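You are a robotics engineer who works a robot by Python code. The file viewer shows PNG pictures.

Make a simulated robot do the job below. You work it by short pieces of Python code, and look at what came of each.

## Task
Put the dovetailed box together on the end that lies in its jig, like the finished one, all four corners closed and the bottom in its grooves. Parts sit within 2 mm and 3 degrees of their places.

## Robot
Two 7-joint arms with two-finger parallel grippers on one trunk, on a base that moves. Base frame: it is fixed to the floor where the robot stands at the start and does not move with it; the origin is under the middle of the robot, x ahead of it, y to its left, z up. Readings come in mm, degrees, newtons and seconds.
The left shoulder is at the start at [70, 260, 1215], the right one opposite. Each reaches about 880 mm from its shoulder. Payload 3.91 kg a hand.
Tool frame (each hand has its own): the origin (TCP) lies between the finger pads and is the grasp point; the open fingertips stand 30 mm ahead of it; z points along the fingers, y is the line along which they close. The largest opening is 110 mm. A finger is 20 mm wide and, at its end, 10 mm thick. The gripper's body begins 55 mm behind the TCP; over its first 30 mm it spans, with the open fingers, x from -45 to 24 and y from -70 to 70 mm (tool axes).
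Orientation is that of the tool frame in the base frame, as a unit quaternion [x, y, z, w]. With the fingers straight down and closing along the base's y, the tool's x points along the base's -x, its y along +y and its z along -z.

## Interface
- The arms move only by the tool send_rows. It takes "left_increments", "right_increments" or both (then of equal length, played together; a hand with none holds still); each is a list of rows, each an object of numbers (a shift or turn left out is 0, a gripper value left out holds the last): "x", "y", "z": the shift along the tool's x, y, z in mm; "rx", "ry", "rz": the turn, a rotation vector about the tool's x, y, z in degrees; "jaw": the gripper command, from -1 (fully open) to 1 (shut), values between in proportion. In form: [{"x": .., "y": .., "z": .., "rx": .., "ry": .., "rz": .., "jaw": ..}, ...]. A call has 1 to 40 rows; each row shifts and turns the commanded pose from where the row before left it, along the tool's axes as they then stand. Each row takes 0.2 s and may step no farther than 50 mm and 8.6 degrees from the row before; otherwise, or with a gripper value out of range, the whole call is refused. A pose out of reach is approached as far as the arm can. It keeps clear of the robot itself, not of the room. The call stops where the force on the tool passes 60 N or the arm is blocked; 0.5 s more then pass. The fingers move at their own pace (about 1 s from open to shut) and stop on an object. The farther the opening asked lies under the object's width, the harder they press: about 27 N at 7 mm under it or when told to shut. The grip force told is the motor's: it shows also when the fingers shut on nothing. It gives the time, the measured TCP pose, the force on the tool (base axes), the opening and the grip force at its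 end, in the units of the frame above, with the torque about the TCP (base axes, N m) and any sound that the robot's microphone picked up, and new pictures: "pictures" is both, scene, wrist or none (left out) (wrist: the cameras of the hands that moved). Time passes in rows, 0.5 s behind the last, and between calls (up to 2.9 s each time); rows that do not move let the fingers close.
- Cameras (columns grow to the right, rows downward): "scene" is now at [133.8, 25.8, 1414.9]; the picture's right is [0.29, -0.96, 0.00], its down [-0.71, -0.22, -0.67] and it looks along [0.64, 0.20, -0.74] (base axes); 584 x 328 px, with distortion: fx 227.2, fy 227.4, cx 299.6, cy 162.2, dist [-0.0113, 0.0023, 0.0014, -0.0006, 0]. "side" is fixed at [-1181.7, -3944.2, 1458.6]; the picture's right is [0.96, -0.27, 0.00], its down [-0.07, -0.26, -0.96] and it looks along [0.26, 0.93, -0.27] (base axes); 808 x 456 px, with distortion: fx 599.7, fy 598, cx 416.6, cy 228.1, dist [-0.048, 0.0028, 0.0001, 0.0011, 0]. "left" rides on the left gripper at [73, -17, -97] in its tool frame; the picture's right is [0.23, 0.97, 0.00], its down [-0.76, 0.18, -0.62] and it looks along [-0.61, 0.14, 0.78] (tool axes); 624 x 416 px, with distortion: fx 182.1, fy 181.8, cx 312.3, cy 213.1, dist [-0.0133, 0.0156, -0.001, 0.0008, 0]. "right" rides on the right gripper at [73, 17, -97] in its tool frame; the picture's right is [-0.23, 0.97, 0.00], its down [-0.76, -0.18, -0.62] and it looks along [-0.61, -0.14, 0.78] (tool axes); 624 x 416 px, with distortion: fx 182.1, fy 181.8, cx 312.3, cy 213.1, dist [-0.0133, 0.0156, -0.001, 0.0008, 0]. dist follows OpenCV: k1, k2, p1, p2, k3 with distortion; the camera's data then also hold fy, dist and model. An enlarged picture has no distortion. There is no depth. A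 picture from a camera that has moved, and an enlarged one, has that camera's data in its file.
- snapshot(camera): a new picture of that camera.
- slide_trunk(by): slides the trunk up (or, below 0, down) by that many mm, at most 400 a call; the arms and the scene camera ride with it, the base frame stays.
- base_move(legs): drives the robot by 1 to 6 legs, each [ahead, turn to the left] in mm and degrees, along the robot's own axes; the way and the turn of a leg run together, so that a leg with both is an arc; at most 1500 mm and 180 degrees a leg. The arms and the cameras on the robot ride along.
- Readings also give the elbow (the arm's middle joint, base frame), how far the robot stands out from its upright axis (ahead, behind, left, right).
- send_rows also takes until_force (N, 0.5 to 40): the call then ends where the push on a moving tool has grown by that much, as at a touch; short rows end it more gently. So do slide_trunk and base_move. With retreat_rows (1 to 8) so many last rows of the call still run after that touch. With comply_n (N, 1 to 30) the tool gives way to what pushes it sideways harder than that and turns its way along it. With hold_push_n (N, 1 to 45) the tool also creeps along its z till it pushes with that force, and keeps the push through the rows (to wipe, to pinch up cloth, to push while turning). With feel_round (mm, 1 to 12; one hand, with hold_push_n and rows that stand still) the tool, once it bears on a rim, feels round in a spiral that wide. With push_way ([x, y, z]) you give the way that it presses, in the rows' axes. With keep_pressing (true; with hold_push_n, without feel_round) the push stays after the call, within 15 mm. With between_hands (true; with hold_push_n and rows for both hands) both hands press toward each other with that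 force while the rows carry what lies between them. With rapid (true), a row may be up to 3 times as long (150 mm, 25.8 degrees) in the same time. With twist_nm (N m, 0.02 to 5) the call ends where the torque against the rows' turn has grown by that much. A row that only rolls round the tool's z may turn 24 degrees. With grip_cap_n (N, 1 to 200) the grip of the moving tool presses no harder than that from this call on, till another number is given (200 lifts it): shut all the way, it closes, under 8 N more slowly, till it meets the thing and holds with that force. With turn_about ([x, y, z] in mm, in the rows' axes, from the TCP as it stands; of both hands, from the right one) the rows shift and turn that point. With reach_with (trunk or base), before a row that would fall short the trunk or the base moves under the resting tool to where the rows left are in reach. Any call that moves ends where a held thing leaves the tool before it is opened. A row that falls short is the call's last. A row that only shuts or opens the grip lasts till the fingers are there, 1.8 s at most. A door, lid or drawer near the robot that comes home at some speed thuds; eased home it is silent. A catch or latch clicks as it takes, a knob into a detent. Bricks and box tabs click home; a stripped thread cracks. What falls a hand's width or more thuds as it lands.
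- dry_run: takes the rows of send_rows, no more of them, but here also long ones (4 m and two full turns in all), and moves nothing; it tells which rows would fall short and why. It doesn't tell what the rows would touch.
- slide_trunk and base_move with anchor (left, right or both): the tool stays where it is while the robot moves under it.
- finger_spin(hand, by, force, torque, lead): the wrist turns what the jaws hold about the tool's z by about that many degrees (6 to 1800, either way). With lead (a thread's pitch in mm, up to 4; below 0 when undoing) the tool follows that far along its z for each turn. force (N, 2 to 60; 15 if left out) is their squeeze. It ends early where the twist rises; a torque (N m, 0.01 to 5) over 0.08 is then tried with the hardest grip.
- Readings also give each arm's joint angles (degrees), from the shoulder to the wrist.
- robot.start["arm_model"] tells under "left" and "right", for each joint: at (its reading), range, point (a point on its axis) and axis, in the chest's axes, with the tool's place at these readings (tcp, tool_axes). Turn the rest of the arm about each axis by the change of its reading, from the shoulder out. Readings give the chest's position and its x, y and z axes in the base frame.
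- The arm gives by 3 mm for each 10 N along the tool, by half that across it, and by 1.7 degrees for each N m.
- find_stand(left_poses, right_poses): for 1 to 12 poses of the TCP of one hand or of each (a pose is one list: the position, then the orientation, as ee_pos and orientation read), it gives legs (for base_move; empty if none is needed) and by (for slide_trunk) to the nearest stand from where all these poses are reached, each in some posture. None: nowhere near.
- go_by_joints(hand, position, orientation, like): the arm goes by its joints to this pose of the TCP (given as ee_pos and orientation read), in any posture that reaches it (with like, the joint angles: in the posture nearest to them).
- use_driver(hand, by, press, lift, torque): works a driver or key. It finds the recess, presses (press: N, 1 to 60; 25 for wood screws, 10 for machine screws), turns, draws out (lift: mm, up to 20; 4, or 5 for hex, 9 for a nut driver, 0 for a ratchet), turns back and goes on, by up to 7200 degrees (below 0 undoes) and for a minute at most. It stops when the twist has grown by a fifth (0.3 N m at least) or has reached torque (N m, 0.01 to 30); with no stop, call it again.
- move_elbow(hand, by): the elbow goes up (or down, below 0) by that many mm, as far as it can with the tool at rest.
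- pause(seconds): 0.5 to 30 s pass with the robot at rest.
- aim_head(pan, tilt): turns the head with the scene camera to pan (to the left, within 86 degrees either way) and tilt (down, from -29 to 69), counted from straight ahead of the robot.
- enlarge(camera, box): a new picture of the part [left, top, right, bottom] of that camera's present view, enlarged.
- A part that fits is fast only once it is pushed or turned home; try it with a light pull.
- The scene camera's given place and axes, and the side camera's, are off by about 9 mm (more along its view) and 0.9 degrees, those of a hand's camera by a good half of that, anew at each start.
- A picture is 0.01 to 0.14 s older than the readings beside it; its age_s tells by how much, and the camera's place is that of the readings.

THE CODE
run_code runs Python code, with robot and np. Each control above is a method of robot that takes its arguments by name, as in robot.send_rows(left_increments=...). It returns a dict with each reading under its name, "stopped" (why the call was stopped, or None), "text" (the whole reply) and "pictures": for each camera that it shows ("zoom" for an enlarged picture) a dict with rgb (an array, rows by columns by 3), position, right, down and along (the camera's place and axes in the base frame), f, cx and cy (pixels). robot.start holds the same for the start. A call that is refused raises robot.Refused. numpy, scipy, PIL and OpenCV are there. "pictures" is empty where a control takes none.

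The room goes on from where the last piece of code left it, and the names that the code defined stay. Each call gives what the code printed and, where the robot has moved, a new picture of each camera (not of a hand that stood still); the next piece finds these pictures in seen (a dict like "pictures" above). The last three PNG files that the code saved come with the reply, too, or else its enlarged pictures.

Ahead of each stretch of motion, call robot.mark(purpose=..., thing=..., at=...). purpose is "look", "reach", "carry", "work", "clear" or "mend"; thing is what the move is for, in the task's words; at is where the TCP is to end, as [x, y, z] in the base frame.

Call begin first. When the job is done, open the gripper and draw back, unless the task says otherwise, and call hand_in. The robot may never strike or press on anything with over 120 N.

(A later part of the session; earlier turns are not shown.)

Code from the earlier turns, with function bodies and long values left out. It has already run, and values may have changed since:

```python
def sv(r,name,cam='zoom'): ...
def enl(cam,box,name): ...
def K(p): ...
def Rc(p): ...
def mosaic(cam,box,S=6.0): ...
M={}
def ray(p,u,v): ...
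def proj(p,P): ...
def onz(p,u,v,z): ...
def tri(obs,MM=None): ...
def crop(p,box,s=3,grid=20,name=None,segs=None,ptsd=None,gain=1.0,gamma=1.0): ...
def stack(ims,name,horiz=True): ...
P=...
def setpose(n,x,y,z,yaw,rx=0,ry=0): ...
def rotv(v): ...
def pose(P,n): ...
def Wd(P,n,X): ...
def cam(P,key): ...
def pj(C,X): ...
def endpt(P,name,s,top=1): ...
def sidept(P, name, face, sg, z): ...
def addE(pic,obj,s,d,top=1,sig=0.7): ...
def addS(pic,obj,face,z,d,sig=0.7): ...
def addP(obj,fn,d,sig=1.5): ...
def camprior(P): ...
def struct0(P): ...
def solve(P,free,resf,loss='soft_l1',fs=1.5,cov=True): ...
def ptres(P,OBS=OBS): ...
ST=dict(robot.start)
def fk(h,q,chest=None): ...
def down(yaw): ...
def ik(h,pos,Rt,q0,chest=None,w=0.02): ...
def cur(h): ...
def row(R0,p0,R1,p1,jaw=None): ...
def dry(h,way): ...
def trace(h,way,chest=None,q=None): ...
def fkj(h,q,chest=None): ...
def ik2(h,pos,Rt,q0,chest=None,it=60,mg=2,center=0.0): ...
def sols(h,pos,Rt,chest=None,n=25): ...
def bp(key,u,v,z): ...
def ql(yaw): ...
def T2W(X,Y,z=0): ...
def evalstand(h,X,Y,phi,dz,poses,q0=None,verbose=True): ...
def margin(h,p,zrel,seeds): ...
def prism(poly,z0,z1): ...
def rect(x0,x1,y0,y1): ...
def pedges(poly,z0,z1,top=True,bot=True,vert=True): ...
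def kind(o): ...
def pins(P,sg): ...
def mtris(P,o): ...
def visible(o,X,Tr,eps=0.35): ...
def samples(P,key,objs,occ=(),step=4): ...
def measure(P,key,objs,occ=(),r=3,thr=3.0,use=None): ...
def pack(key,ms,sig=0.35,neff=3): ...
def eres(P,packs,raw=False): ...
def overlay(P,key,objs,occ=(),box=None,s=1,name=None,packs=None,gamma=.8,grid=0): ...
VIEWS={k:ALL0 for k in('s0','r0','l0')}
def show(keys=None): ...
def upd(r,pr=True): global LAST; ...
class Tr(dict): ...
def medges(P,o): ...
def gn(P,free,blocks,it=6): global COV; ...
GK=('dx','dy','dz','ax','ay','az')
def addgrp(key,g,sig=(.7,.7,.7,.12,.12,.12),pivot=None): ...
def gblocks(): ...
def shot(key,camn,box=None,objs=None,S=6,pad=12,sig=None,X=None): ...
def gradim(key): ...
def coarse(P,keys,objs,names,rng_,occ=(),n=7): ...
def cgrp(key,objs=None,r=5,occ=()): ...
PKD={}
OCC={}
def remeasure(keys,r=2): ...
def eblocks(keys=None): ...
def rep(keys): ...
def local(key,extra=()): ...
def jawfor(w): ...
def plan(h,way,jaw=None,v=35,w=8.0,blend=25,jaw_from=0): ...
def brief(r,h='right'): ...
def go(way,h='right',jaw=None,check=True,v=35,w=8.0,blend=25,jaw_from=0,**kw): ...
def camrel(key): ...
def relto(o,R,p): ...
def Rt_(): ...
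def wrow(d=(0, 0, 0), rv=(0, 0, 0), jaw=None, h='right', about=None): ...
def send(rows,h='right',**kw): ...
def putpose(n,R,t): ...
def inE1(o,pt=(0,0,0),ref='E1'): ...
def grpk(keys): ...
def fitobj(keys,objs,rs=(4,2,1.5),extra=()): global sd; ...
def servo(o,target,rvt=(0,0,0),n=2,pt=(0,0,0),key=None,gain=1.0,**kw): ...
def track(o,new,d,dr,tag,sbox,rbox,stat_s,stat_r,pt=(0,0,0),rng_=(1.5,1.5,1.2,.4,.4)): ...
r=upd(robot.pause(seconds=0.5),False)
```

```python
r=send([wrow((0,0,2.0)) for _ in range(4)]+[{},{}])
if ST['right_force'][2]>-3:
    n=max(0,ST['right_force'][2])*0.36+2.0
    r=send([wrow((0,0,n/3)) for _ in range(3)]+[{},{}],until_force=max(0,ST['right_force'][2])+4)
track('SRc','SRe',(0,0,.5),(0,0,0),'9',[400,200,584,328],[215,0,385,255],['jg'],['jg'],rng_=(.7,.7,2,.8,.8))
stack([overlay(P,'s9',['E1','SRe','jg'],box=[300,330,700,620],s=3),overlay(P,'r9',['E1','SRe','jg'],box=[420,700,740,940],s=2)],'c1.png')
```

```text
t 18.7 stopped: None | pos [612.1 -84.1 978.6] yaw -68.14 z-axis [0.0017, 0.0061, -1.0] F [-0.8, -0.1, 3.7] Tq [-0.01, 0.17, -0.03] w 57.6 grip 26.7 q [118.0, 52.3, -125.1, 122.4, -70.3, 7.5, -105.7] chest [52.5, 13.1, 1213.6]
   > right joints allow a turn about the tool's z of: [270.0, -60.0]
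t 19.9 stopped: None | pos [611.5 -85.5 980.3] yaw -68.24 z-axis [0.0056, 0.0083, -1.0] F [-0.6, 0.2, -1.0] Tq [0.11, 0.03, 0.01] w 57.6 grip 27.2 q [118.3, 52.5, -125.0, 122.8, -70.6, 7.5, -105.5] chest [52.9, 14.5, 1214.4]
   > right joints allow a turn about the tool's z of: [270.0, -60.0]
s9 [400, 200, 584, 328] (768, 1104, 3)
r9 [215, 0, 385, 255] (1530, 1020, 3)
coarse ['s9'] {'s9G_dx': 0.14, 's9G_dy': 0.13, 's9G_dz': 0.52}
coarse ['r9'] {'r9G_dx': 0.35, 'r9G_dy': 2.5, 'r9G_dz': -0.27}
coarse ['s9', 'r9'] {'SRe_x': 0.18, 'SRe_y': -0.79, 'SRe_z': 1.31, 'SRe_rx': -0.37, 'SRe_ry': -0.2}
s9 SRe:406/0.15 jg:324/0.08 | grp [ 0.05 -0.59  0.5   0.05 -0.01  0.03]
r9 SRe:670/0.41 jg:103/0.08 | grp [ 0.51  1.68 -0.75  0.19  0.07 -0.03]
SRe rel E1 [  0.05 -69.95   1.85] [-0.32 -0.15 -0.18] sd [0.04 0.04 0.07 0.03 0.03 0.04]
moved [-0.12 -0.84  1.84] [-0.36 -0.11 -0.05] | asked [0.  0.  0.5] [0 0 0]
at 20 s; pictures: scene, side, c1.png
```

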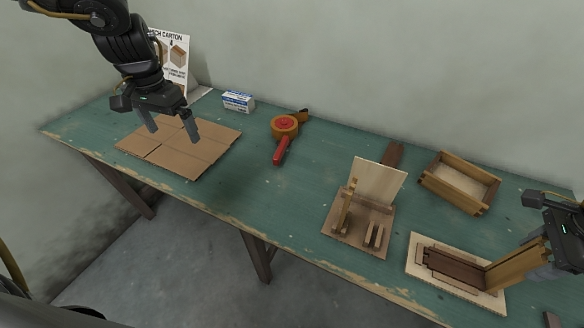

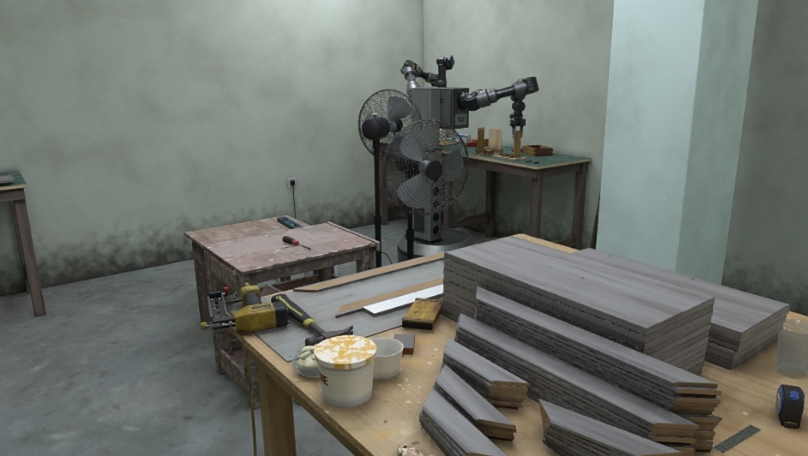

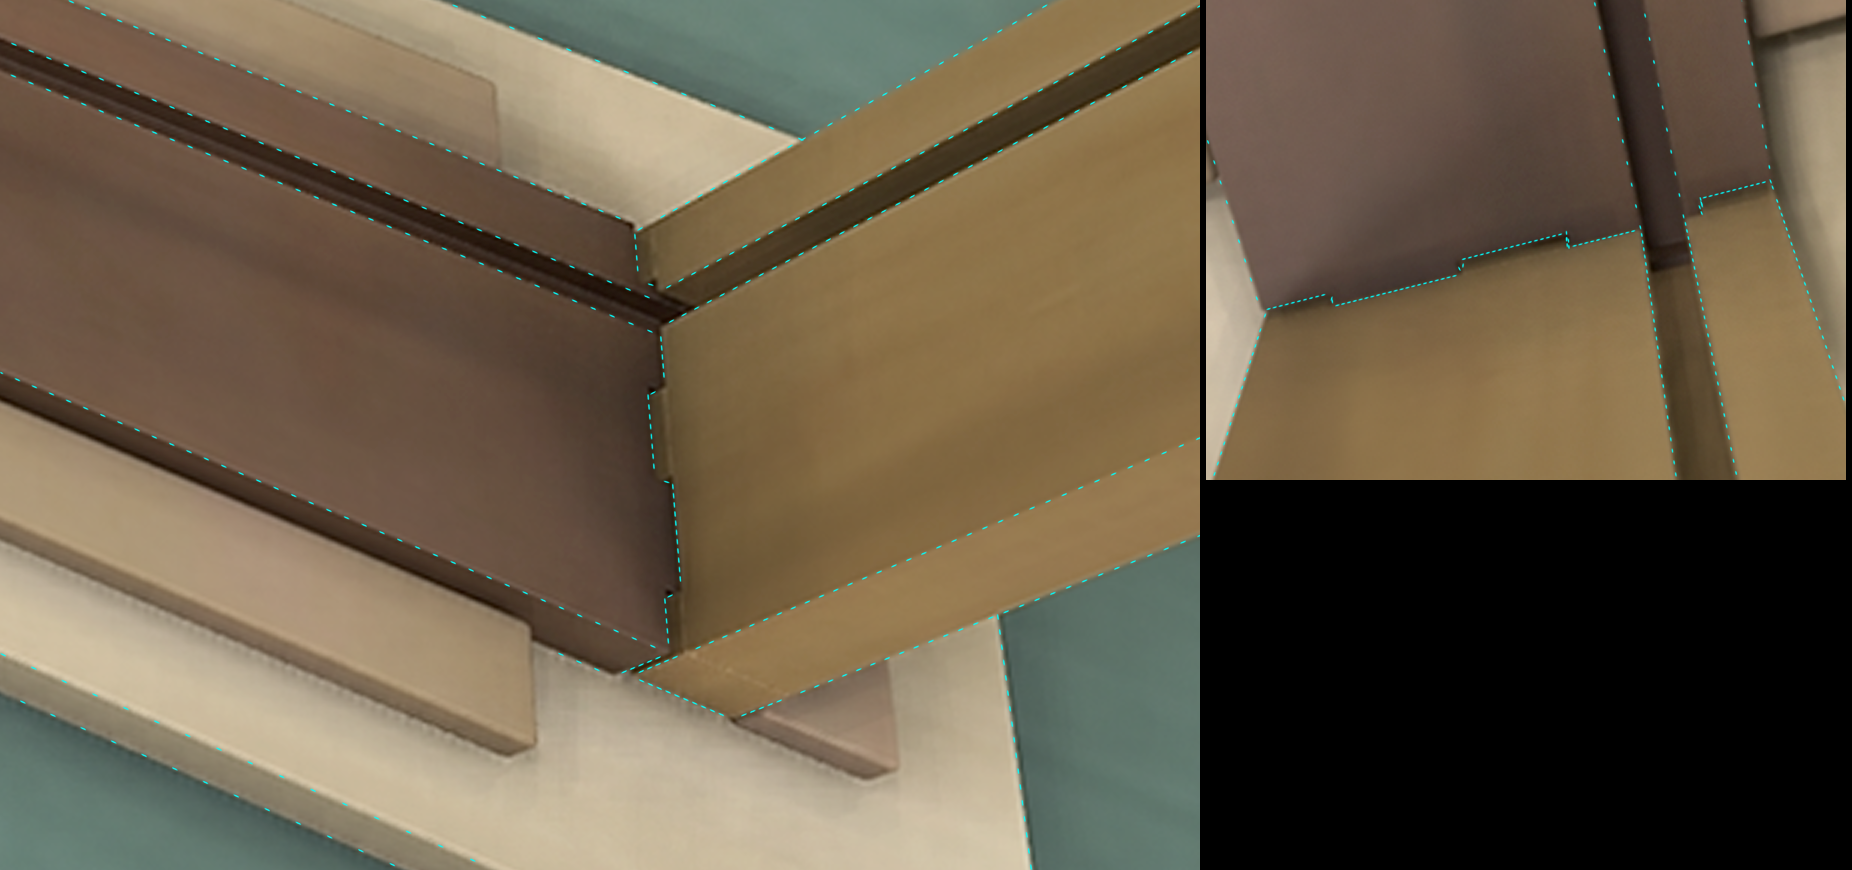

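```python
about=cur('right')[1]+(Wd(P,'SRe',(0,0,0))-camrel('r9')[1])
rows=[wrow((0.0,0.7,-1.9),(0.3,0.12,0),about=about)]+[wrow((.14,-.44,-2.0)) for _ in range(8)]+[{},{}]
r=send(rows)
track('SRc','SRf',(0,0,0),(0,0,0),'10',[400,200,584,328],[215,0,385,255],['E1','jg'],['E1','jg'],rng_=(.7,.7,.6,.8,.8))
stack([crop(M['s10'],[440,360,700,600],3,grid=0,gamma=.8),crop(M['r10'],[420,700,740,940],3,grid=0,gamma=.8)],'c1.png')
```

```text
t 22.2 stopped: None | pos [612.2 -85.7 972. ] yaw -68.24 z-axis [0.0028, 0.0077, -1.0] F [-0.6, 0.1, 25.8] Tq [-0.11, 0.31, -0.03] w 57.7 grip 27.1 q [116.9, 52.9, -125.1, 121.6, -70.1, 6.8, -107.2] chest [49.5, 14.7, 1214.8]
   > right joints allow a turn about the tool's z of: [280.0, -60.0]
s10 [400, 200, 584, 328] (768, 1104, 3)
r10 [215, 0, 385, 255] (1530, 1020, 3)
coarse ['s10'] {'s10G_dx': 0.37, 's10G_dy': -0.17, 's10G_dz': -0.18}
coarse ['r10'] {'r10G_dx': -0.45, 'r10G_dy': 1.46, 'r10G_dz': -1.1}
coarse ['s10', 'r10'] {'SRf_x': 0.1, 'SRf_y': 0.02, 'SRf_z': 0.56, 'SRf_rx': -0.14, 'SRf_ry': -0.82}
s10 E1:339/0.11 SRf:365/0.25 jg:321/0.22 | grp [-0.29 -1.47 -3.23  0.15 -0.2   0.03]
r10 E1:248/0.34 SRf:655/0.29 jg:99/0.52 | grp [-1.47  1.11 -0.68  0.1  -0.4  -0.01]
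SRf rel E1 [  0.24 -69.19   0.15] [ 0.19 -0.5  -0.25] sd [0.03 0.03 0.07 0.02 0.03 0.03]
moved [ 0.07 -0.09  0.15] [ 0.15 -0.47 -0.12] | asked [0 0 0] [0 0 0]
at 22 s; pictures: scene, right, side, c1.png
```

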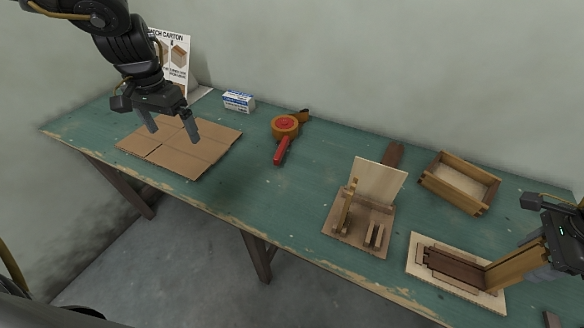

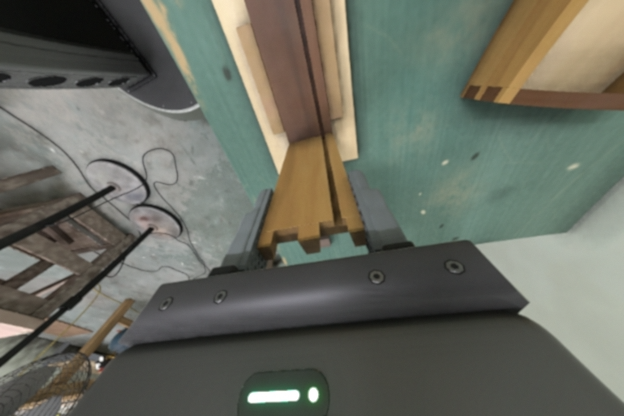

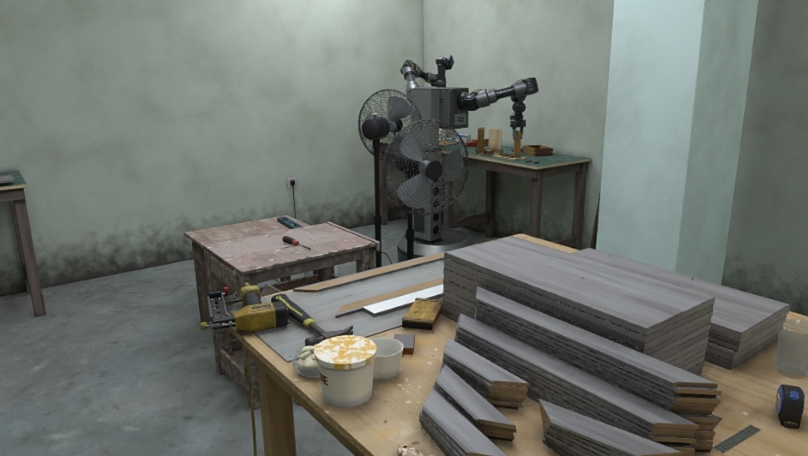

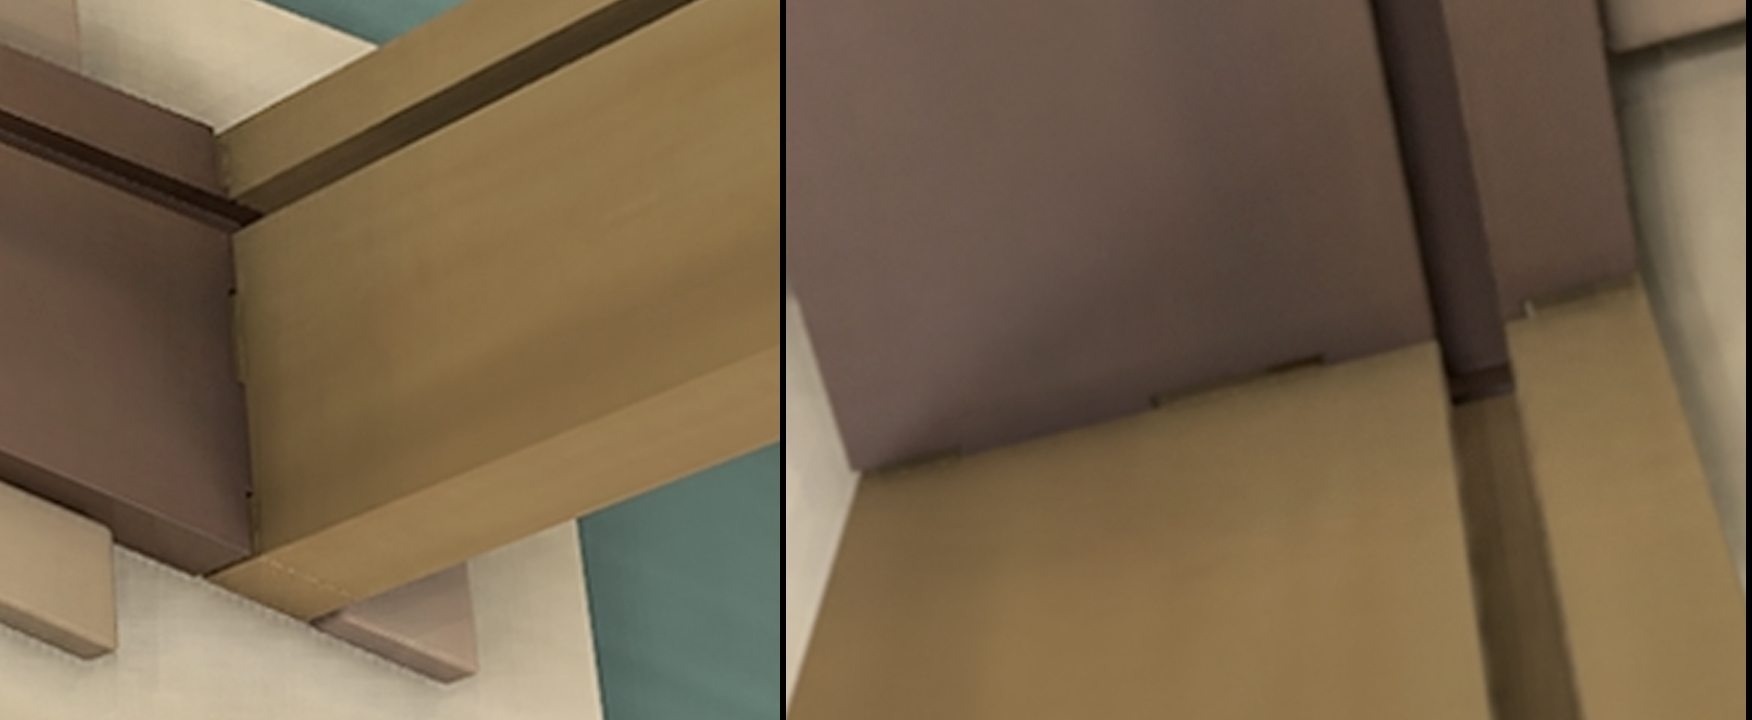

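```python
putpose('E1b',*pose(P,'E1'))
shot('s10w','scene',[310,130,584,328]); VIEWS['s10w']=['SL','E2','B','rk','jg']; OCC['s10w']=['SRf','E1']
cgrp('s10w',occ=['SRf']); local('s10w')
VIEWS['s10w']+=['E1b','SRf']; OCC['s10w']=(); VIEWS['r10']=['jg','E1b','SRf']
for k in GK: P['r10G_'+k]=P['r9G_'+k]
putpose('SRf',Rt_(),Wd(P,'E1',[0.1,-69.6,0.4]))
VIEWS['r10']=['jg','E1b']; OCC['r10']=['SRf']; cgrp('r10',r=2.5,occ=['SRf']); local('r10'); VIEWS['r10']+=['SRf']; OCC['r10']=()
coarse(P,['s10w','r10'],['SRf'],['SRf_'+k for k in('x','y','z','rx','ry')],(1,1,1,.8,.8),occ=['E1'])
fitobj(['s10w','r10'],['SRf','E1b'])
del PKD['s10']
stack([overlay(P,'s10w',VIEWS['s10w'],box=[970,780,1250,1030],s=3.5),overlay(P,'r10',VIEWS['r10'],box=[420,700,740,940],s=2.5)],'c1.png')
```

```text
s10w [310, 130, 584, 328] (1188, 1644, 3)
coarse ['s10w'] {'s10wG_dx': 0.2, 's10wG_dy': 0.02, 's10wG_dz': 0.25}
coarse ['r10'] {'r10G_dx': -0.79, 'r10G_dy': -0.77, 'r10G_dz': -0.58}
coarse ['s10w', 'r10'] {'SRf_x': 0.04, 'SRf_y': 0.36, 'SRf_z': 0.17, 'SRf_rx': -0.15, 'SRf_ry': -0.86}
s10w B:206/0.09 E1b:337/0.08 E2:78/0.07 SL:133/0.19 SRf:314/0.18 jg:326/0.14 rk:246/0.12 | grp [ 0.12 -0.    0.22  0.   -0.01 -0.01]
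r10 E1b:250/0.21 SRf:631/0.32 jg:94/0.22 | grp [-1.55  1.49 -0.88 -0.14 -0.52 -0.03]
SRf rel E1 [  0.32 -69.66  -0.06] [-0.12 -0.51 -0.28] sd [0.04 0.04 0.08 0.03 0.02 0.03]
E1b rel E1 [ 0.24 -0.27  0.25] [-0.22 -0.29 -0.  ] sd [0.04 0.03 0.06 0.02 0.04 0.08]
at 22 s; pictures: c1.png
```

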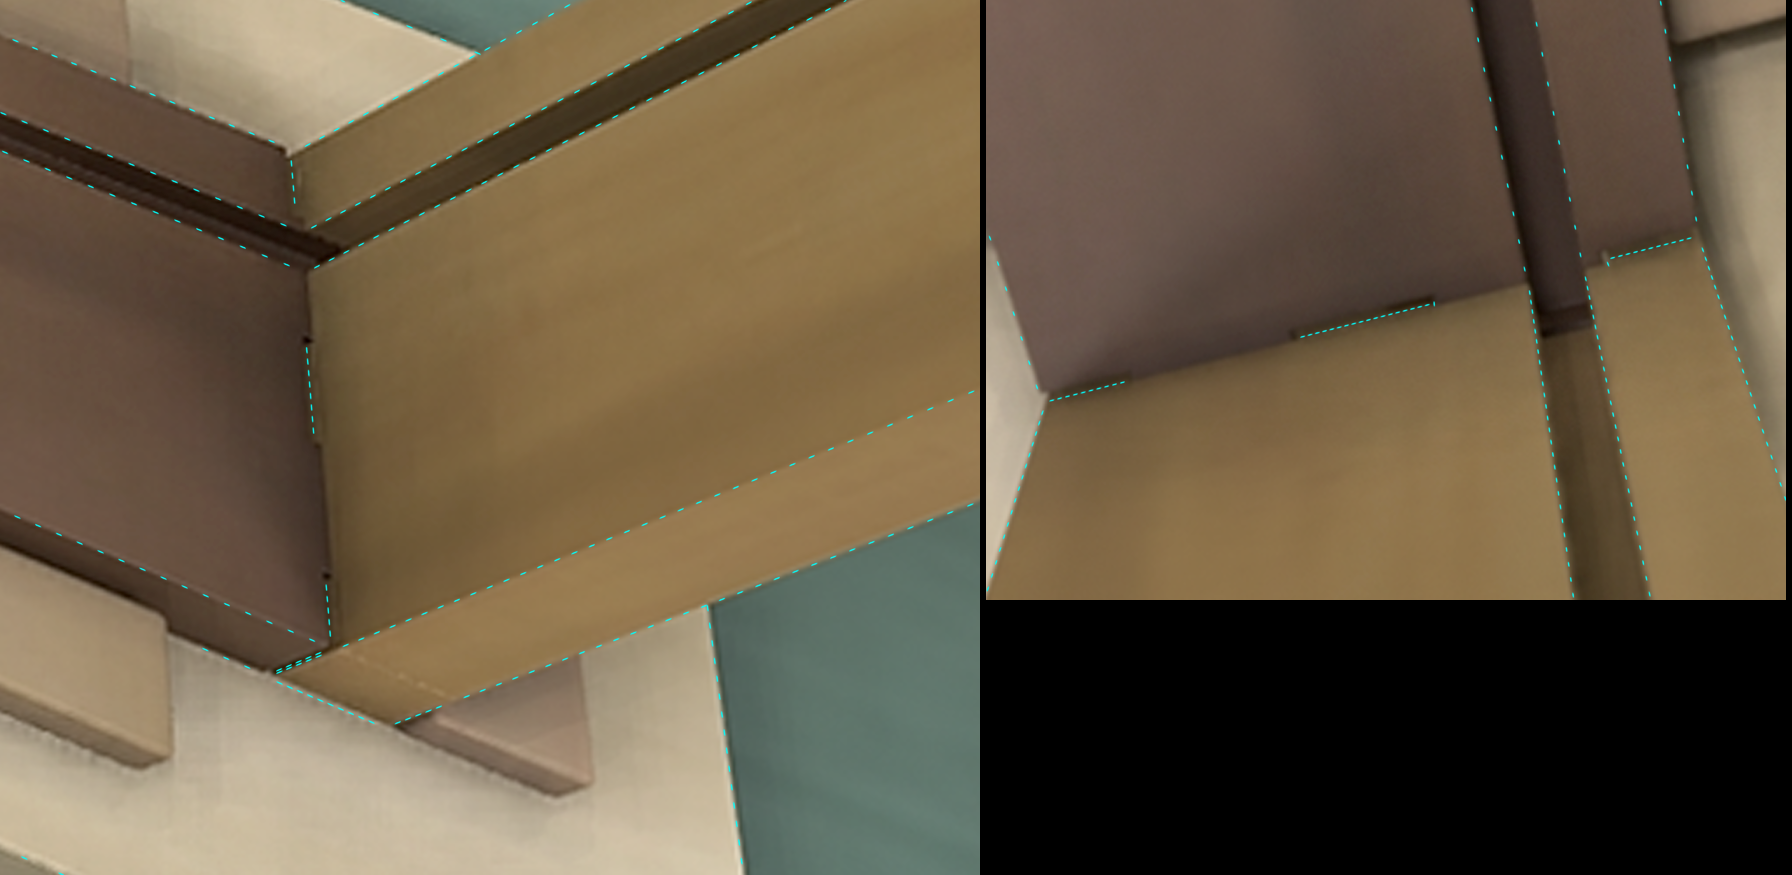

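```python
robot.mark(purpose='clear',thing='right side',at=[612,-85,1052])
rows=[wrow((-.15,.5,2.3)) for _ in range(4)]+[dict(jaw=jawfor(82))]
r=send(rows)
shot('s11','scene',[310,130,584,328]); VIEWS['s11']=['SL','E2','B','rk','jg']; OCC['s11']=['SRf','E1']
shot('r11','right',[215,0,385,255]); VIEWS['r11']=['jg','E1b']; OCC['r11']=['SRf']
putpose('E1b',*pose(P,'E1')); putpose('SRg',Rt_(),Wd(P,'E1',[0.2,-69.7,0]))
for k in('s11','r11'): cgrp(k,r=2.5,occ=['SRg']); local(k); OCC[k]=()
VIEWS['s11']+=['E1b','SRg']; VIEWS['r11']+=['SRg']
for k in('s10w','r10'): PKD.pop(k,None)
fitobj(['s11','r11'],['SRg','E1b'])
stack([overlay(P,'s11',VIEWS['s11'],box=[970,780,1250,1030],s=3.5),overlay(P,'r11',VIEWS['r11'],box=[420,700,740,940],s=2.5)],'c1.png')
```

```text
t 23.5 stopped: None | pos [612.5 -87.2 970.7] yaw -68.14 z-axis [0.0, 0.0072, -1.0] F [-0.4, -0.8, -0.7] Tq [-0.05, -0.01, 0.04] w 82.0 grip 0.0 q [116.8, 52.7, -125.0, 121.9, -70.2, 6.7, -106.6] chest [53.5, 14.1, 1214.0]
   > right joints allow a turn about the tool's z of: [280.0, -60.0]
s11 [310, 130, 584, 328] (1188, 1644, 3)
r11 [215, 0, 385, 255] (1530, 1020, 3)
coarse ['s11'] {'s11G_dx': 0.3, 's11G_dy': 0.12, 's11G_dz': 0.15}
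coarse ['r11'] {'r11G_dx': -0.29, 'r11G_dy': 1.96, 'r11G_dz': -0.03}
s11 B:205/0.09 E1b:340/0.08 E2:82/0.06 SL:169/0.20 SRg:166/0.79 jg:325/0.14 rk:246/0.11 | grp [ 0.31  0.1   0.16  0.   -0.   -0.01]
r11 E1b:248/0.17 SRg:91/0.73 jg:100/0.09 | grp [-0.82  1.01  0.04  0.32 -0.3   0.04]
SRg rel E1 [ -0.25 -69.7   -1.84] [ 0.6   0.55 -0.32] sd [0.05 0.05 0.16 0.08 0.05 0.04]
E1b rel E1 [ 0.21 -0.13  0.31] [-0.1  -0.23  0.1 ] sd [0.03 0.04 0.05 0.02 0.04 0.08]
at 24 s; pictures: scene, right, side, c1.png
```

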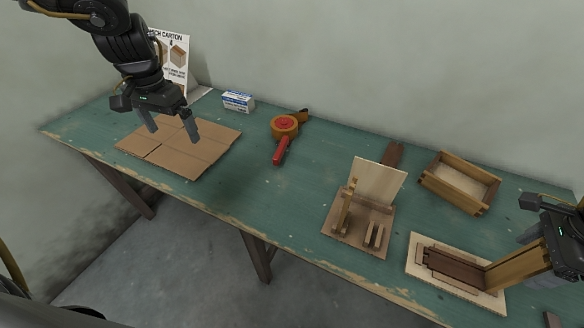

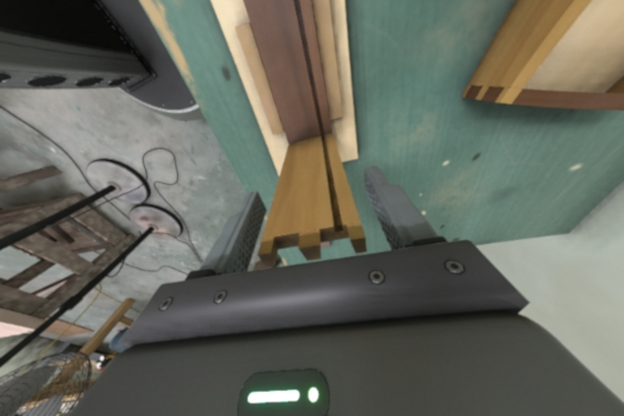

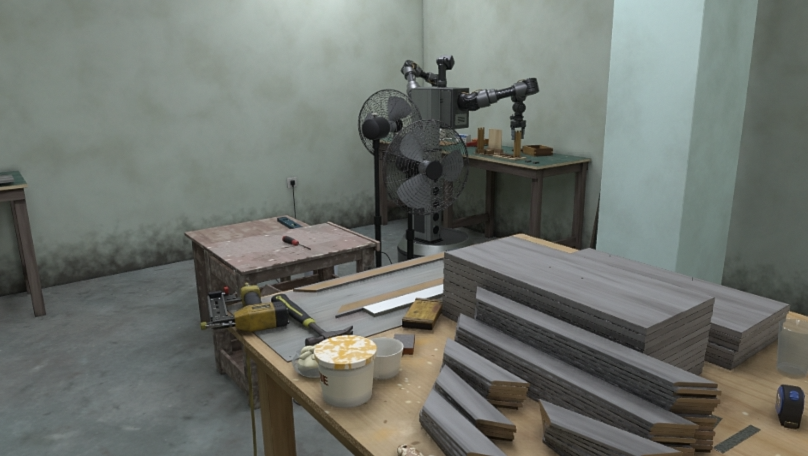

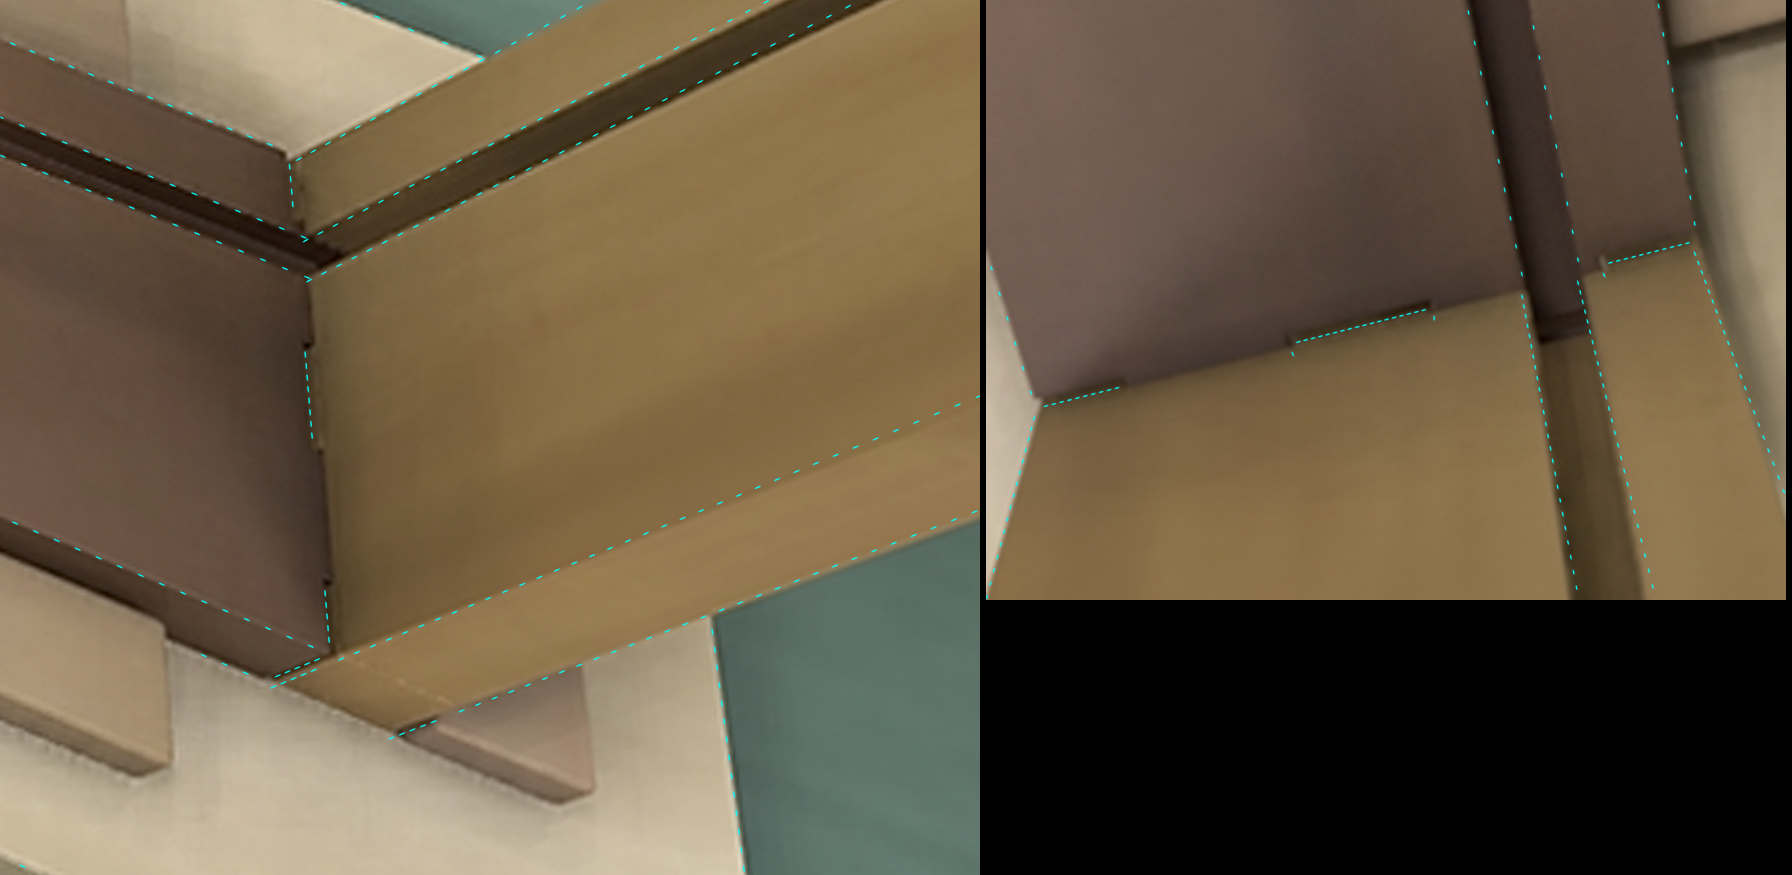

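```python
putpose('SRg',Rt_(),Wd(P,'E1',[0.2,-69.7,0]))
for k in('s11','r11'):
    VIEWS[k]=[o for o in VIEWS[k] if o!='SRg']; OCC[k]=['SRg']; local(k); OCC[k]=(); VIEWS[k]+=['SRg']
coarse(P,['s11','r11'],['SRg'],['SRg_'+k for k in('z','rx','ry')],(.7,3,1.5),occ=['E1'])
fitobj(['s11','r11'],['SRg','E1b'])
overlay(P,'s11',VIEWS['s11'],box=[900,520,1644,1100],s=2,name='c1.png'); overlay(P,'r11',VIEWS['r11'],name='c2.png',s=.8);
```

```text
coarse ['s11', 'r11'] {'SRg_z': 0.6, 'SRg_rx': 0.87, 'SRg_ry': -0.24}
s11 B:204/0.08 E1b:340/0.13 E2:81/0.07 SL:169/0.18 SRg:368/0.13 jg:325/0.13 rk:246/0.12 | grp [ 0.36  0.03  0.09  0.01 -0.   -0.  ]
r11 E1b:247/0.24 SRg:629/0.34 jg:101/0.15 | grp [-0.08  1.41  0.18  0.06 -0.07 -0.01]
SRg rel E1 [  0.39 -69.51   0.28] [ 1.09  0.01 -0.23] sd [0.03 0.04 0.07 0.03 0.02 0.02]
E1b rel E1 [ 0.32 -0.37  0.18] [-0.33 -0.12  0.03] sd [0.03 0.03 0.05 0.02 0.04 0.08]
at 24 s; pictures: c1.png, c2.png
```

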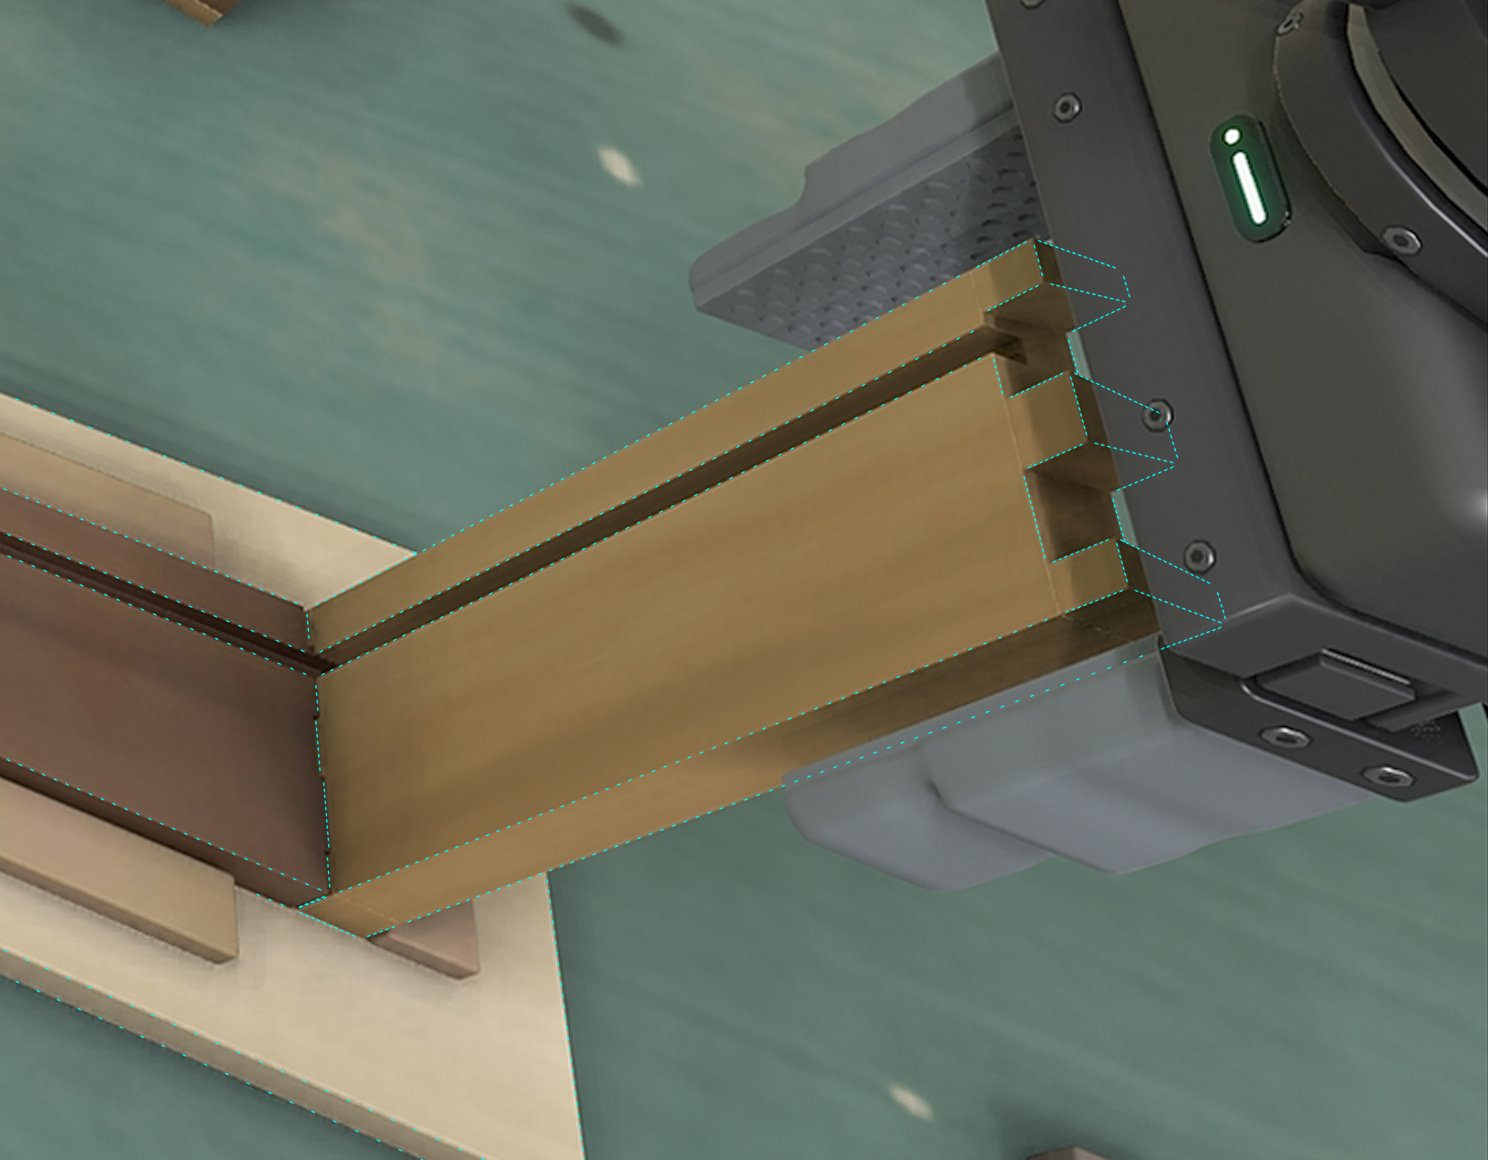

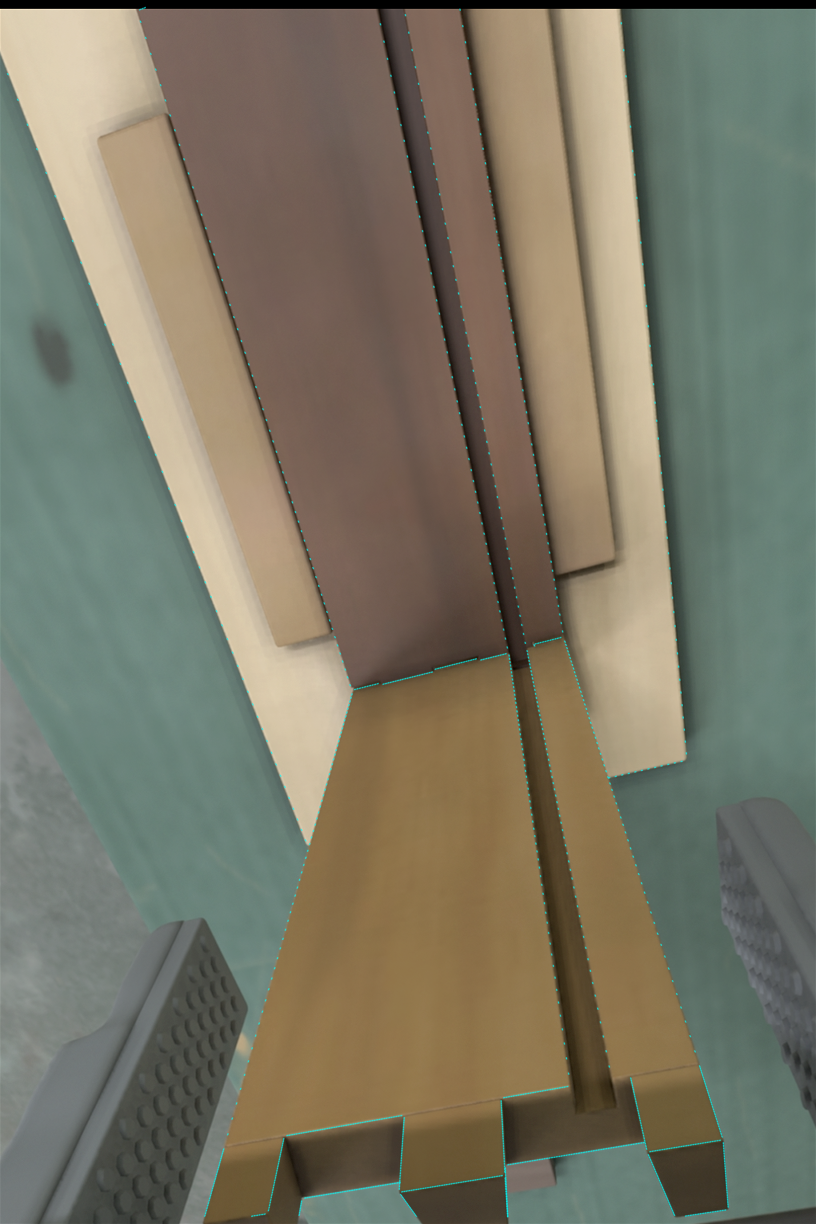

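```python
r=upd(robot.pause(seconds=1.0),False); brief(r)
shot('s12','scene',[310,130,584,328]); shot('r12','right',[215,0,385,255])
for a,b in(('s12','s11'),('r12','r11')):
    print(a,'mean abs diff',np.abs(M[a]['rgb'].astype(float)-M[b]['rgb']).mean())
    for k in GK: P[a+'G_'+k]=P[b+'G_'+k]
putpose('SRh',*pose(P,'SRg')); putpose('E1c',*pose(P,'E1b'))
VIEWS['s12']=['SL','E2','B','rk','jg','E1c','SRh']; VIEWS['r12']=['jg','E1c','SRh']
fitobj(['s12','r12'],['SRh','E1c'])
stack([crop(M[k],[1020,800,1200,1010],4,grid=0,gamma=.7) for k in('s10w','s12')],'c1.png')
stack([crop(M[k],[480,380,660,590],4,grid=0,gamma=.7) for k in('s7','s8')],'c2.png')
```

```text
t 24.5 stopped: None | pos [612.2 -87.1 970.8] yaw -68.14 z-axis [0.0012, 0.0089, -1.0] F [0.0, 0.1, 0.0] Tq [0.03, -0.01, 0.0] w 82.0 grip 0.0 q [116.8, 52.8, -125.0, 122.0, -70.2, 6.6, -106.6] chest [53.2, 14.1, 1214.1]
s12 [310, 130, 584, 328] (1188, 1644, 3)
r12 [215, 0, 385, 255] (1530, 1020, 3)
s12 mean abs diff 1.4630873823392072
r12 mean abs diff 5.120159767610748
s12 B:205/0.10 E1c:341/0.08 E2:82/0.08 SL:167/0.20 SRh:206/0.60 jg:325/0.12 rk:246/0.12 | grp [ 0.22  0.05  0.13  0.01 -0.01 -0.01]
r12 E1c:248/0.16 SRh:224/0.39 jg:97/0.23 | grp [-0.78  2.1   0.27 -0.15 -0.26 -0.03]
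SRh rel E1 [  0.33 -69.06   1.3 ] [ 0.7  -0.04  0.17] sd [0.04 0.04 0.09 0.06 0.03 0.03]
E1c rel E1 [ 0.33 -0.31  0.14] [-0.3  -0.21  0.  ] sd [0.04 0.03 0.06 0.02 0.04 0.08]
at 25 s; pictures: scene, side, c1.png, c2.png
```

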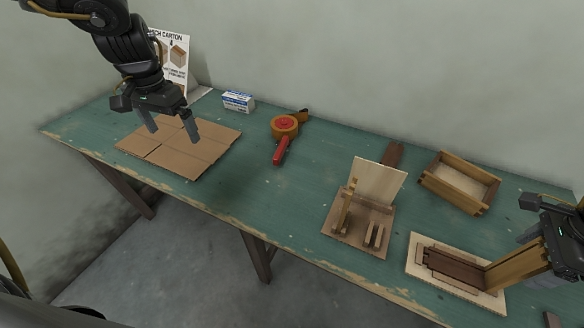

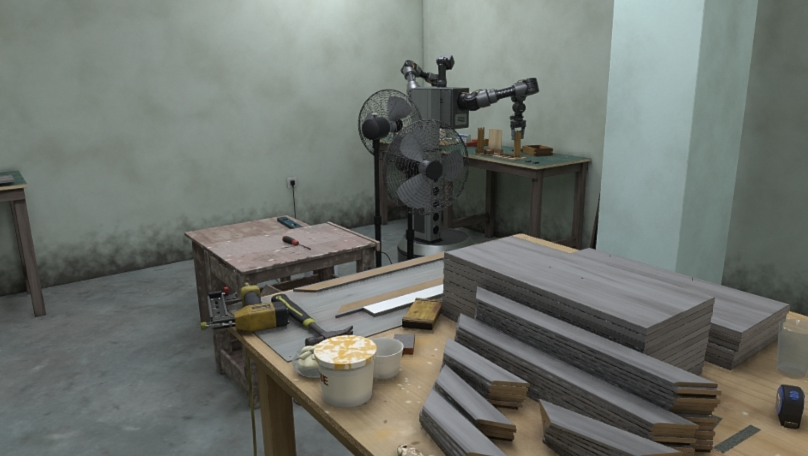

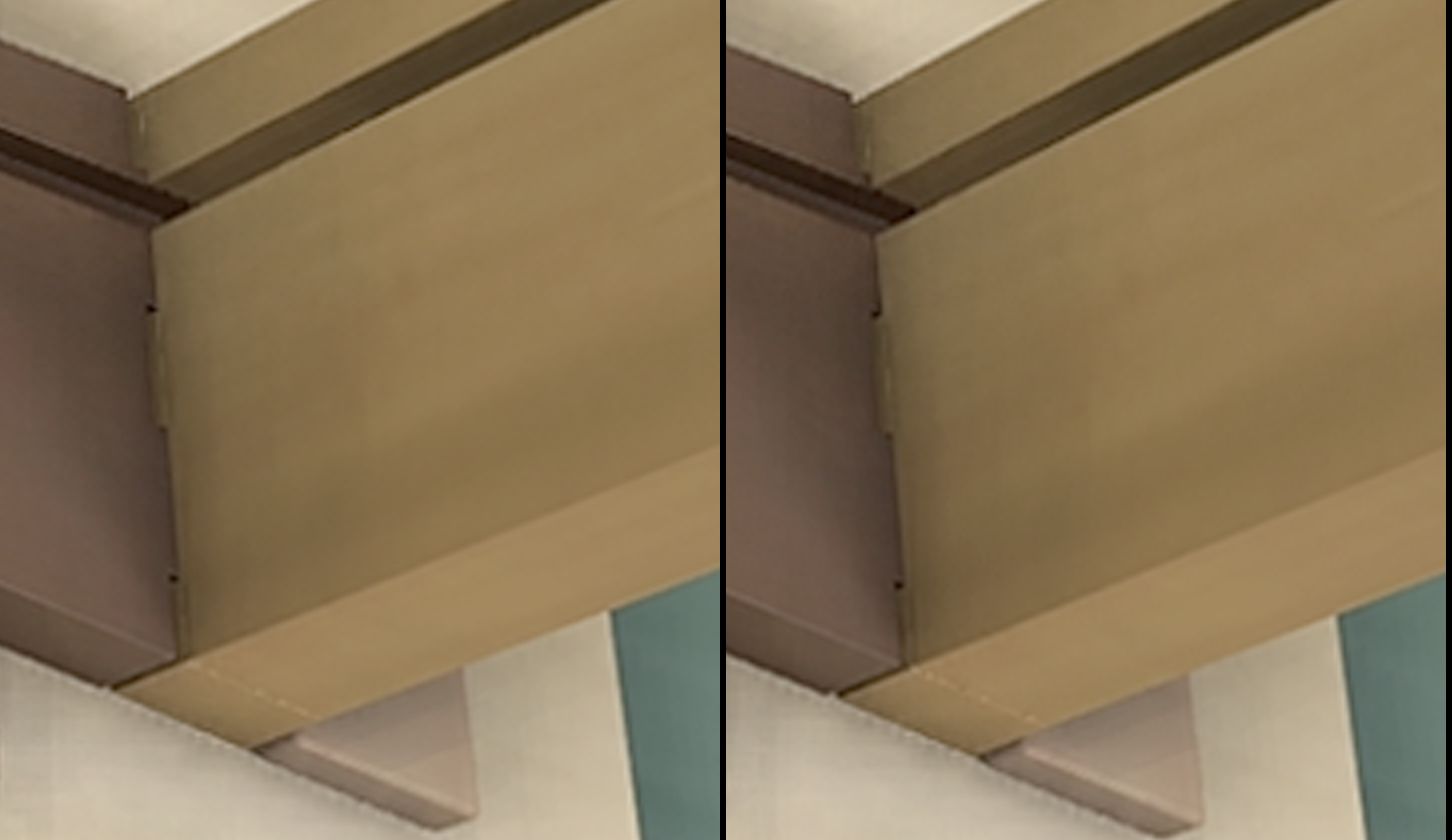

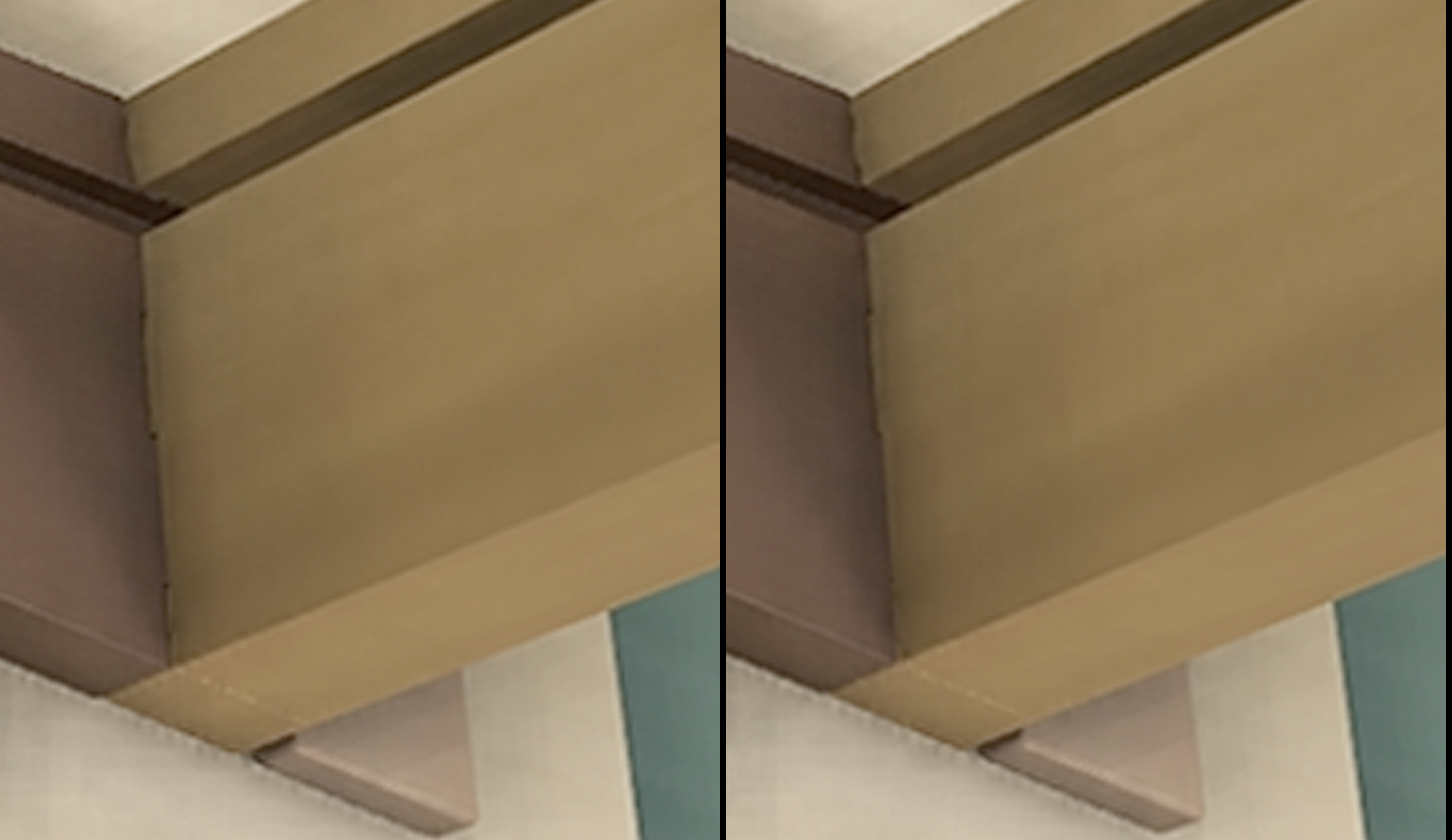

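```python
def refit(keys,o,init,rng_=(.7,.7,.7,2,1),extra=(),occ=('E1',)):
    putpose(o,*init)
    for k in keys:
        VIEWS[k]=[x for x in VIEWS[k] if x!=o]; OCC[k]=[o]; cgrp(k,r=2,occ=[o]); local(k); OCC[k]=(); VIEWS[k]+=[o]
    coarse(P,keys,[o],[o+'_'+k for k in('x','y','z','rx','ry')],rng_,occ=list(occ))
    fitobj(keys,[o]+list(extra))
refit(['s12','r12'],'SRh',(Rt_(),Wd(P,'E1',[0.3,-69.7,0])),extra=['E1c'])
overlay(P,'s12',VIEWS['s12'],box=[900,520,1644,1100],s=2,name='c1.png');
```

```text
coarse ['s12'] {'s12G_dx': -0.03, 's12G_dy': 0.08, 's12G_dz': 0.01}
coarse ['r12'] {'r12G_dx': -0.02, 'r12G_dy': 0.11, 'r12G_dz': 0.08}
coarse ['s12', 'r12'] {'SRh_x': 0.12, 'SRh_y': -0.1, 'SRh_z': 0.06, 'SRh_rx': -0.33, 'SRh_ry': -0.12}
s12 B:205/0.09 E1c:339/0.13 E2:81/0.06 SL:167/0.21 SRh:374/0.15 jg:325/0.13 rk:246/0.12 | grp [ 0.2   0.12  0.1   0.   -0.01 -0.01]
r12 E1c:248/0.24 SRh:635/0.32 jg:100/0.14 | grp [ 0.19  0.93 -0.03  0.27  0.06  0.  ]
SRh rel E1 [  0.44 -69.77  -0.04] [ 0.06  0.06 -0.08] sd [0.03 0.04 0.07 0.02 0.02 0.02]
E1c rel E1 [ 0.35 -0.32  0.14] [-0.27 -0.11  0.05] sd [0.03 0.03 0.05 0.02 0.04 0.08]
at 25 s; pictures: c1.png
```

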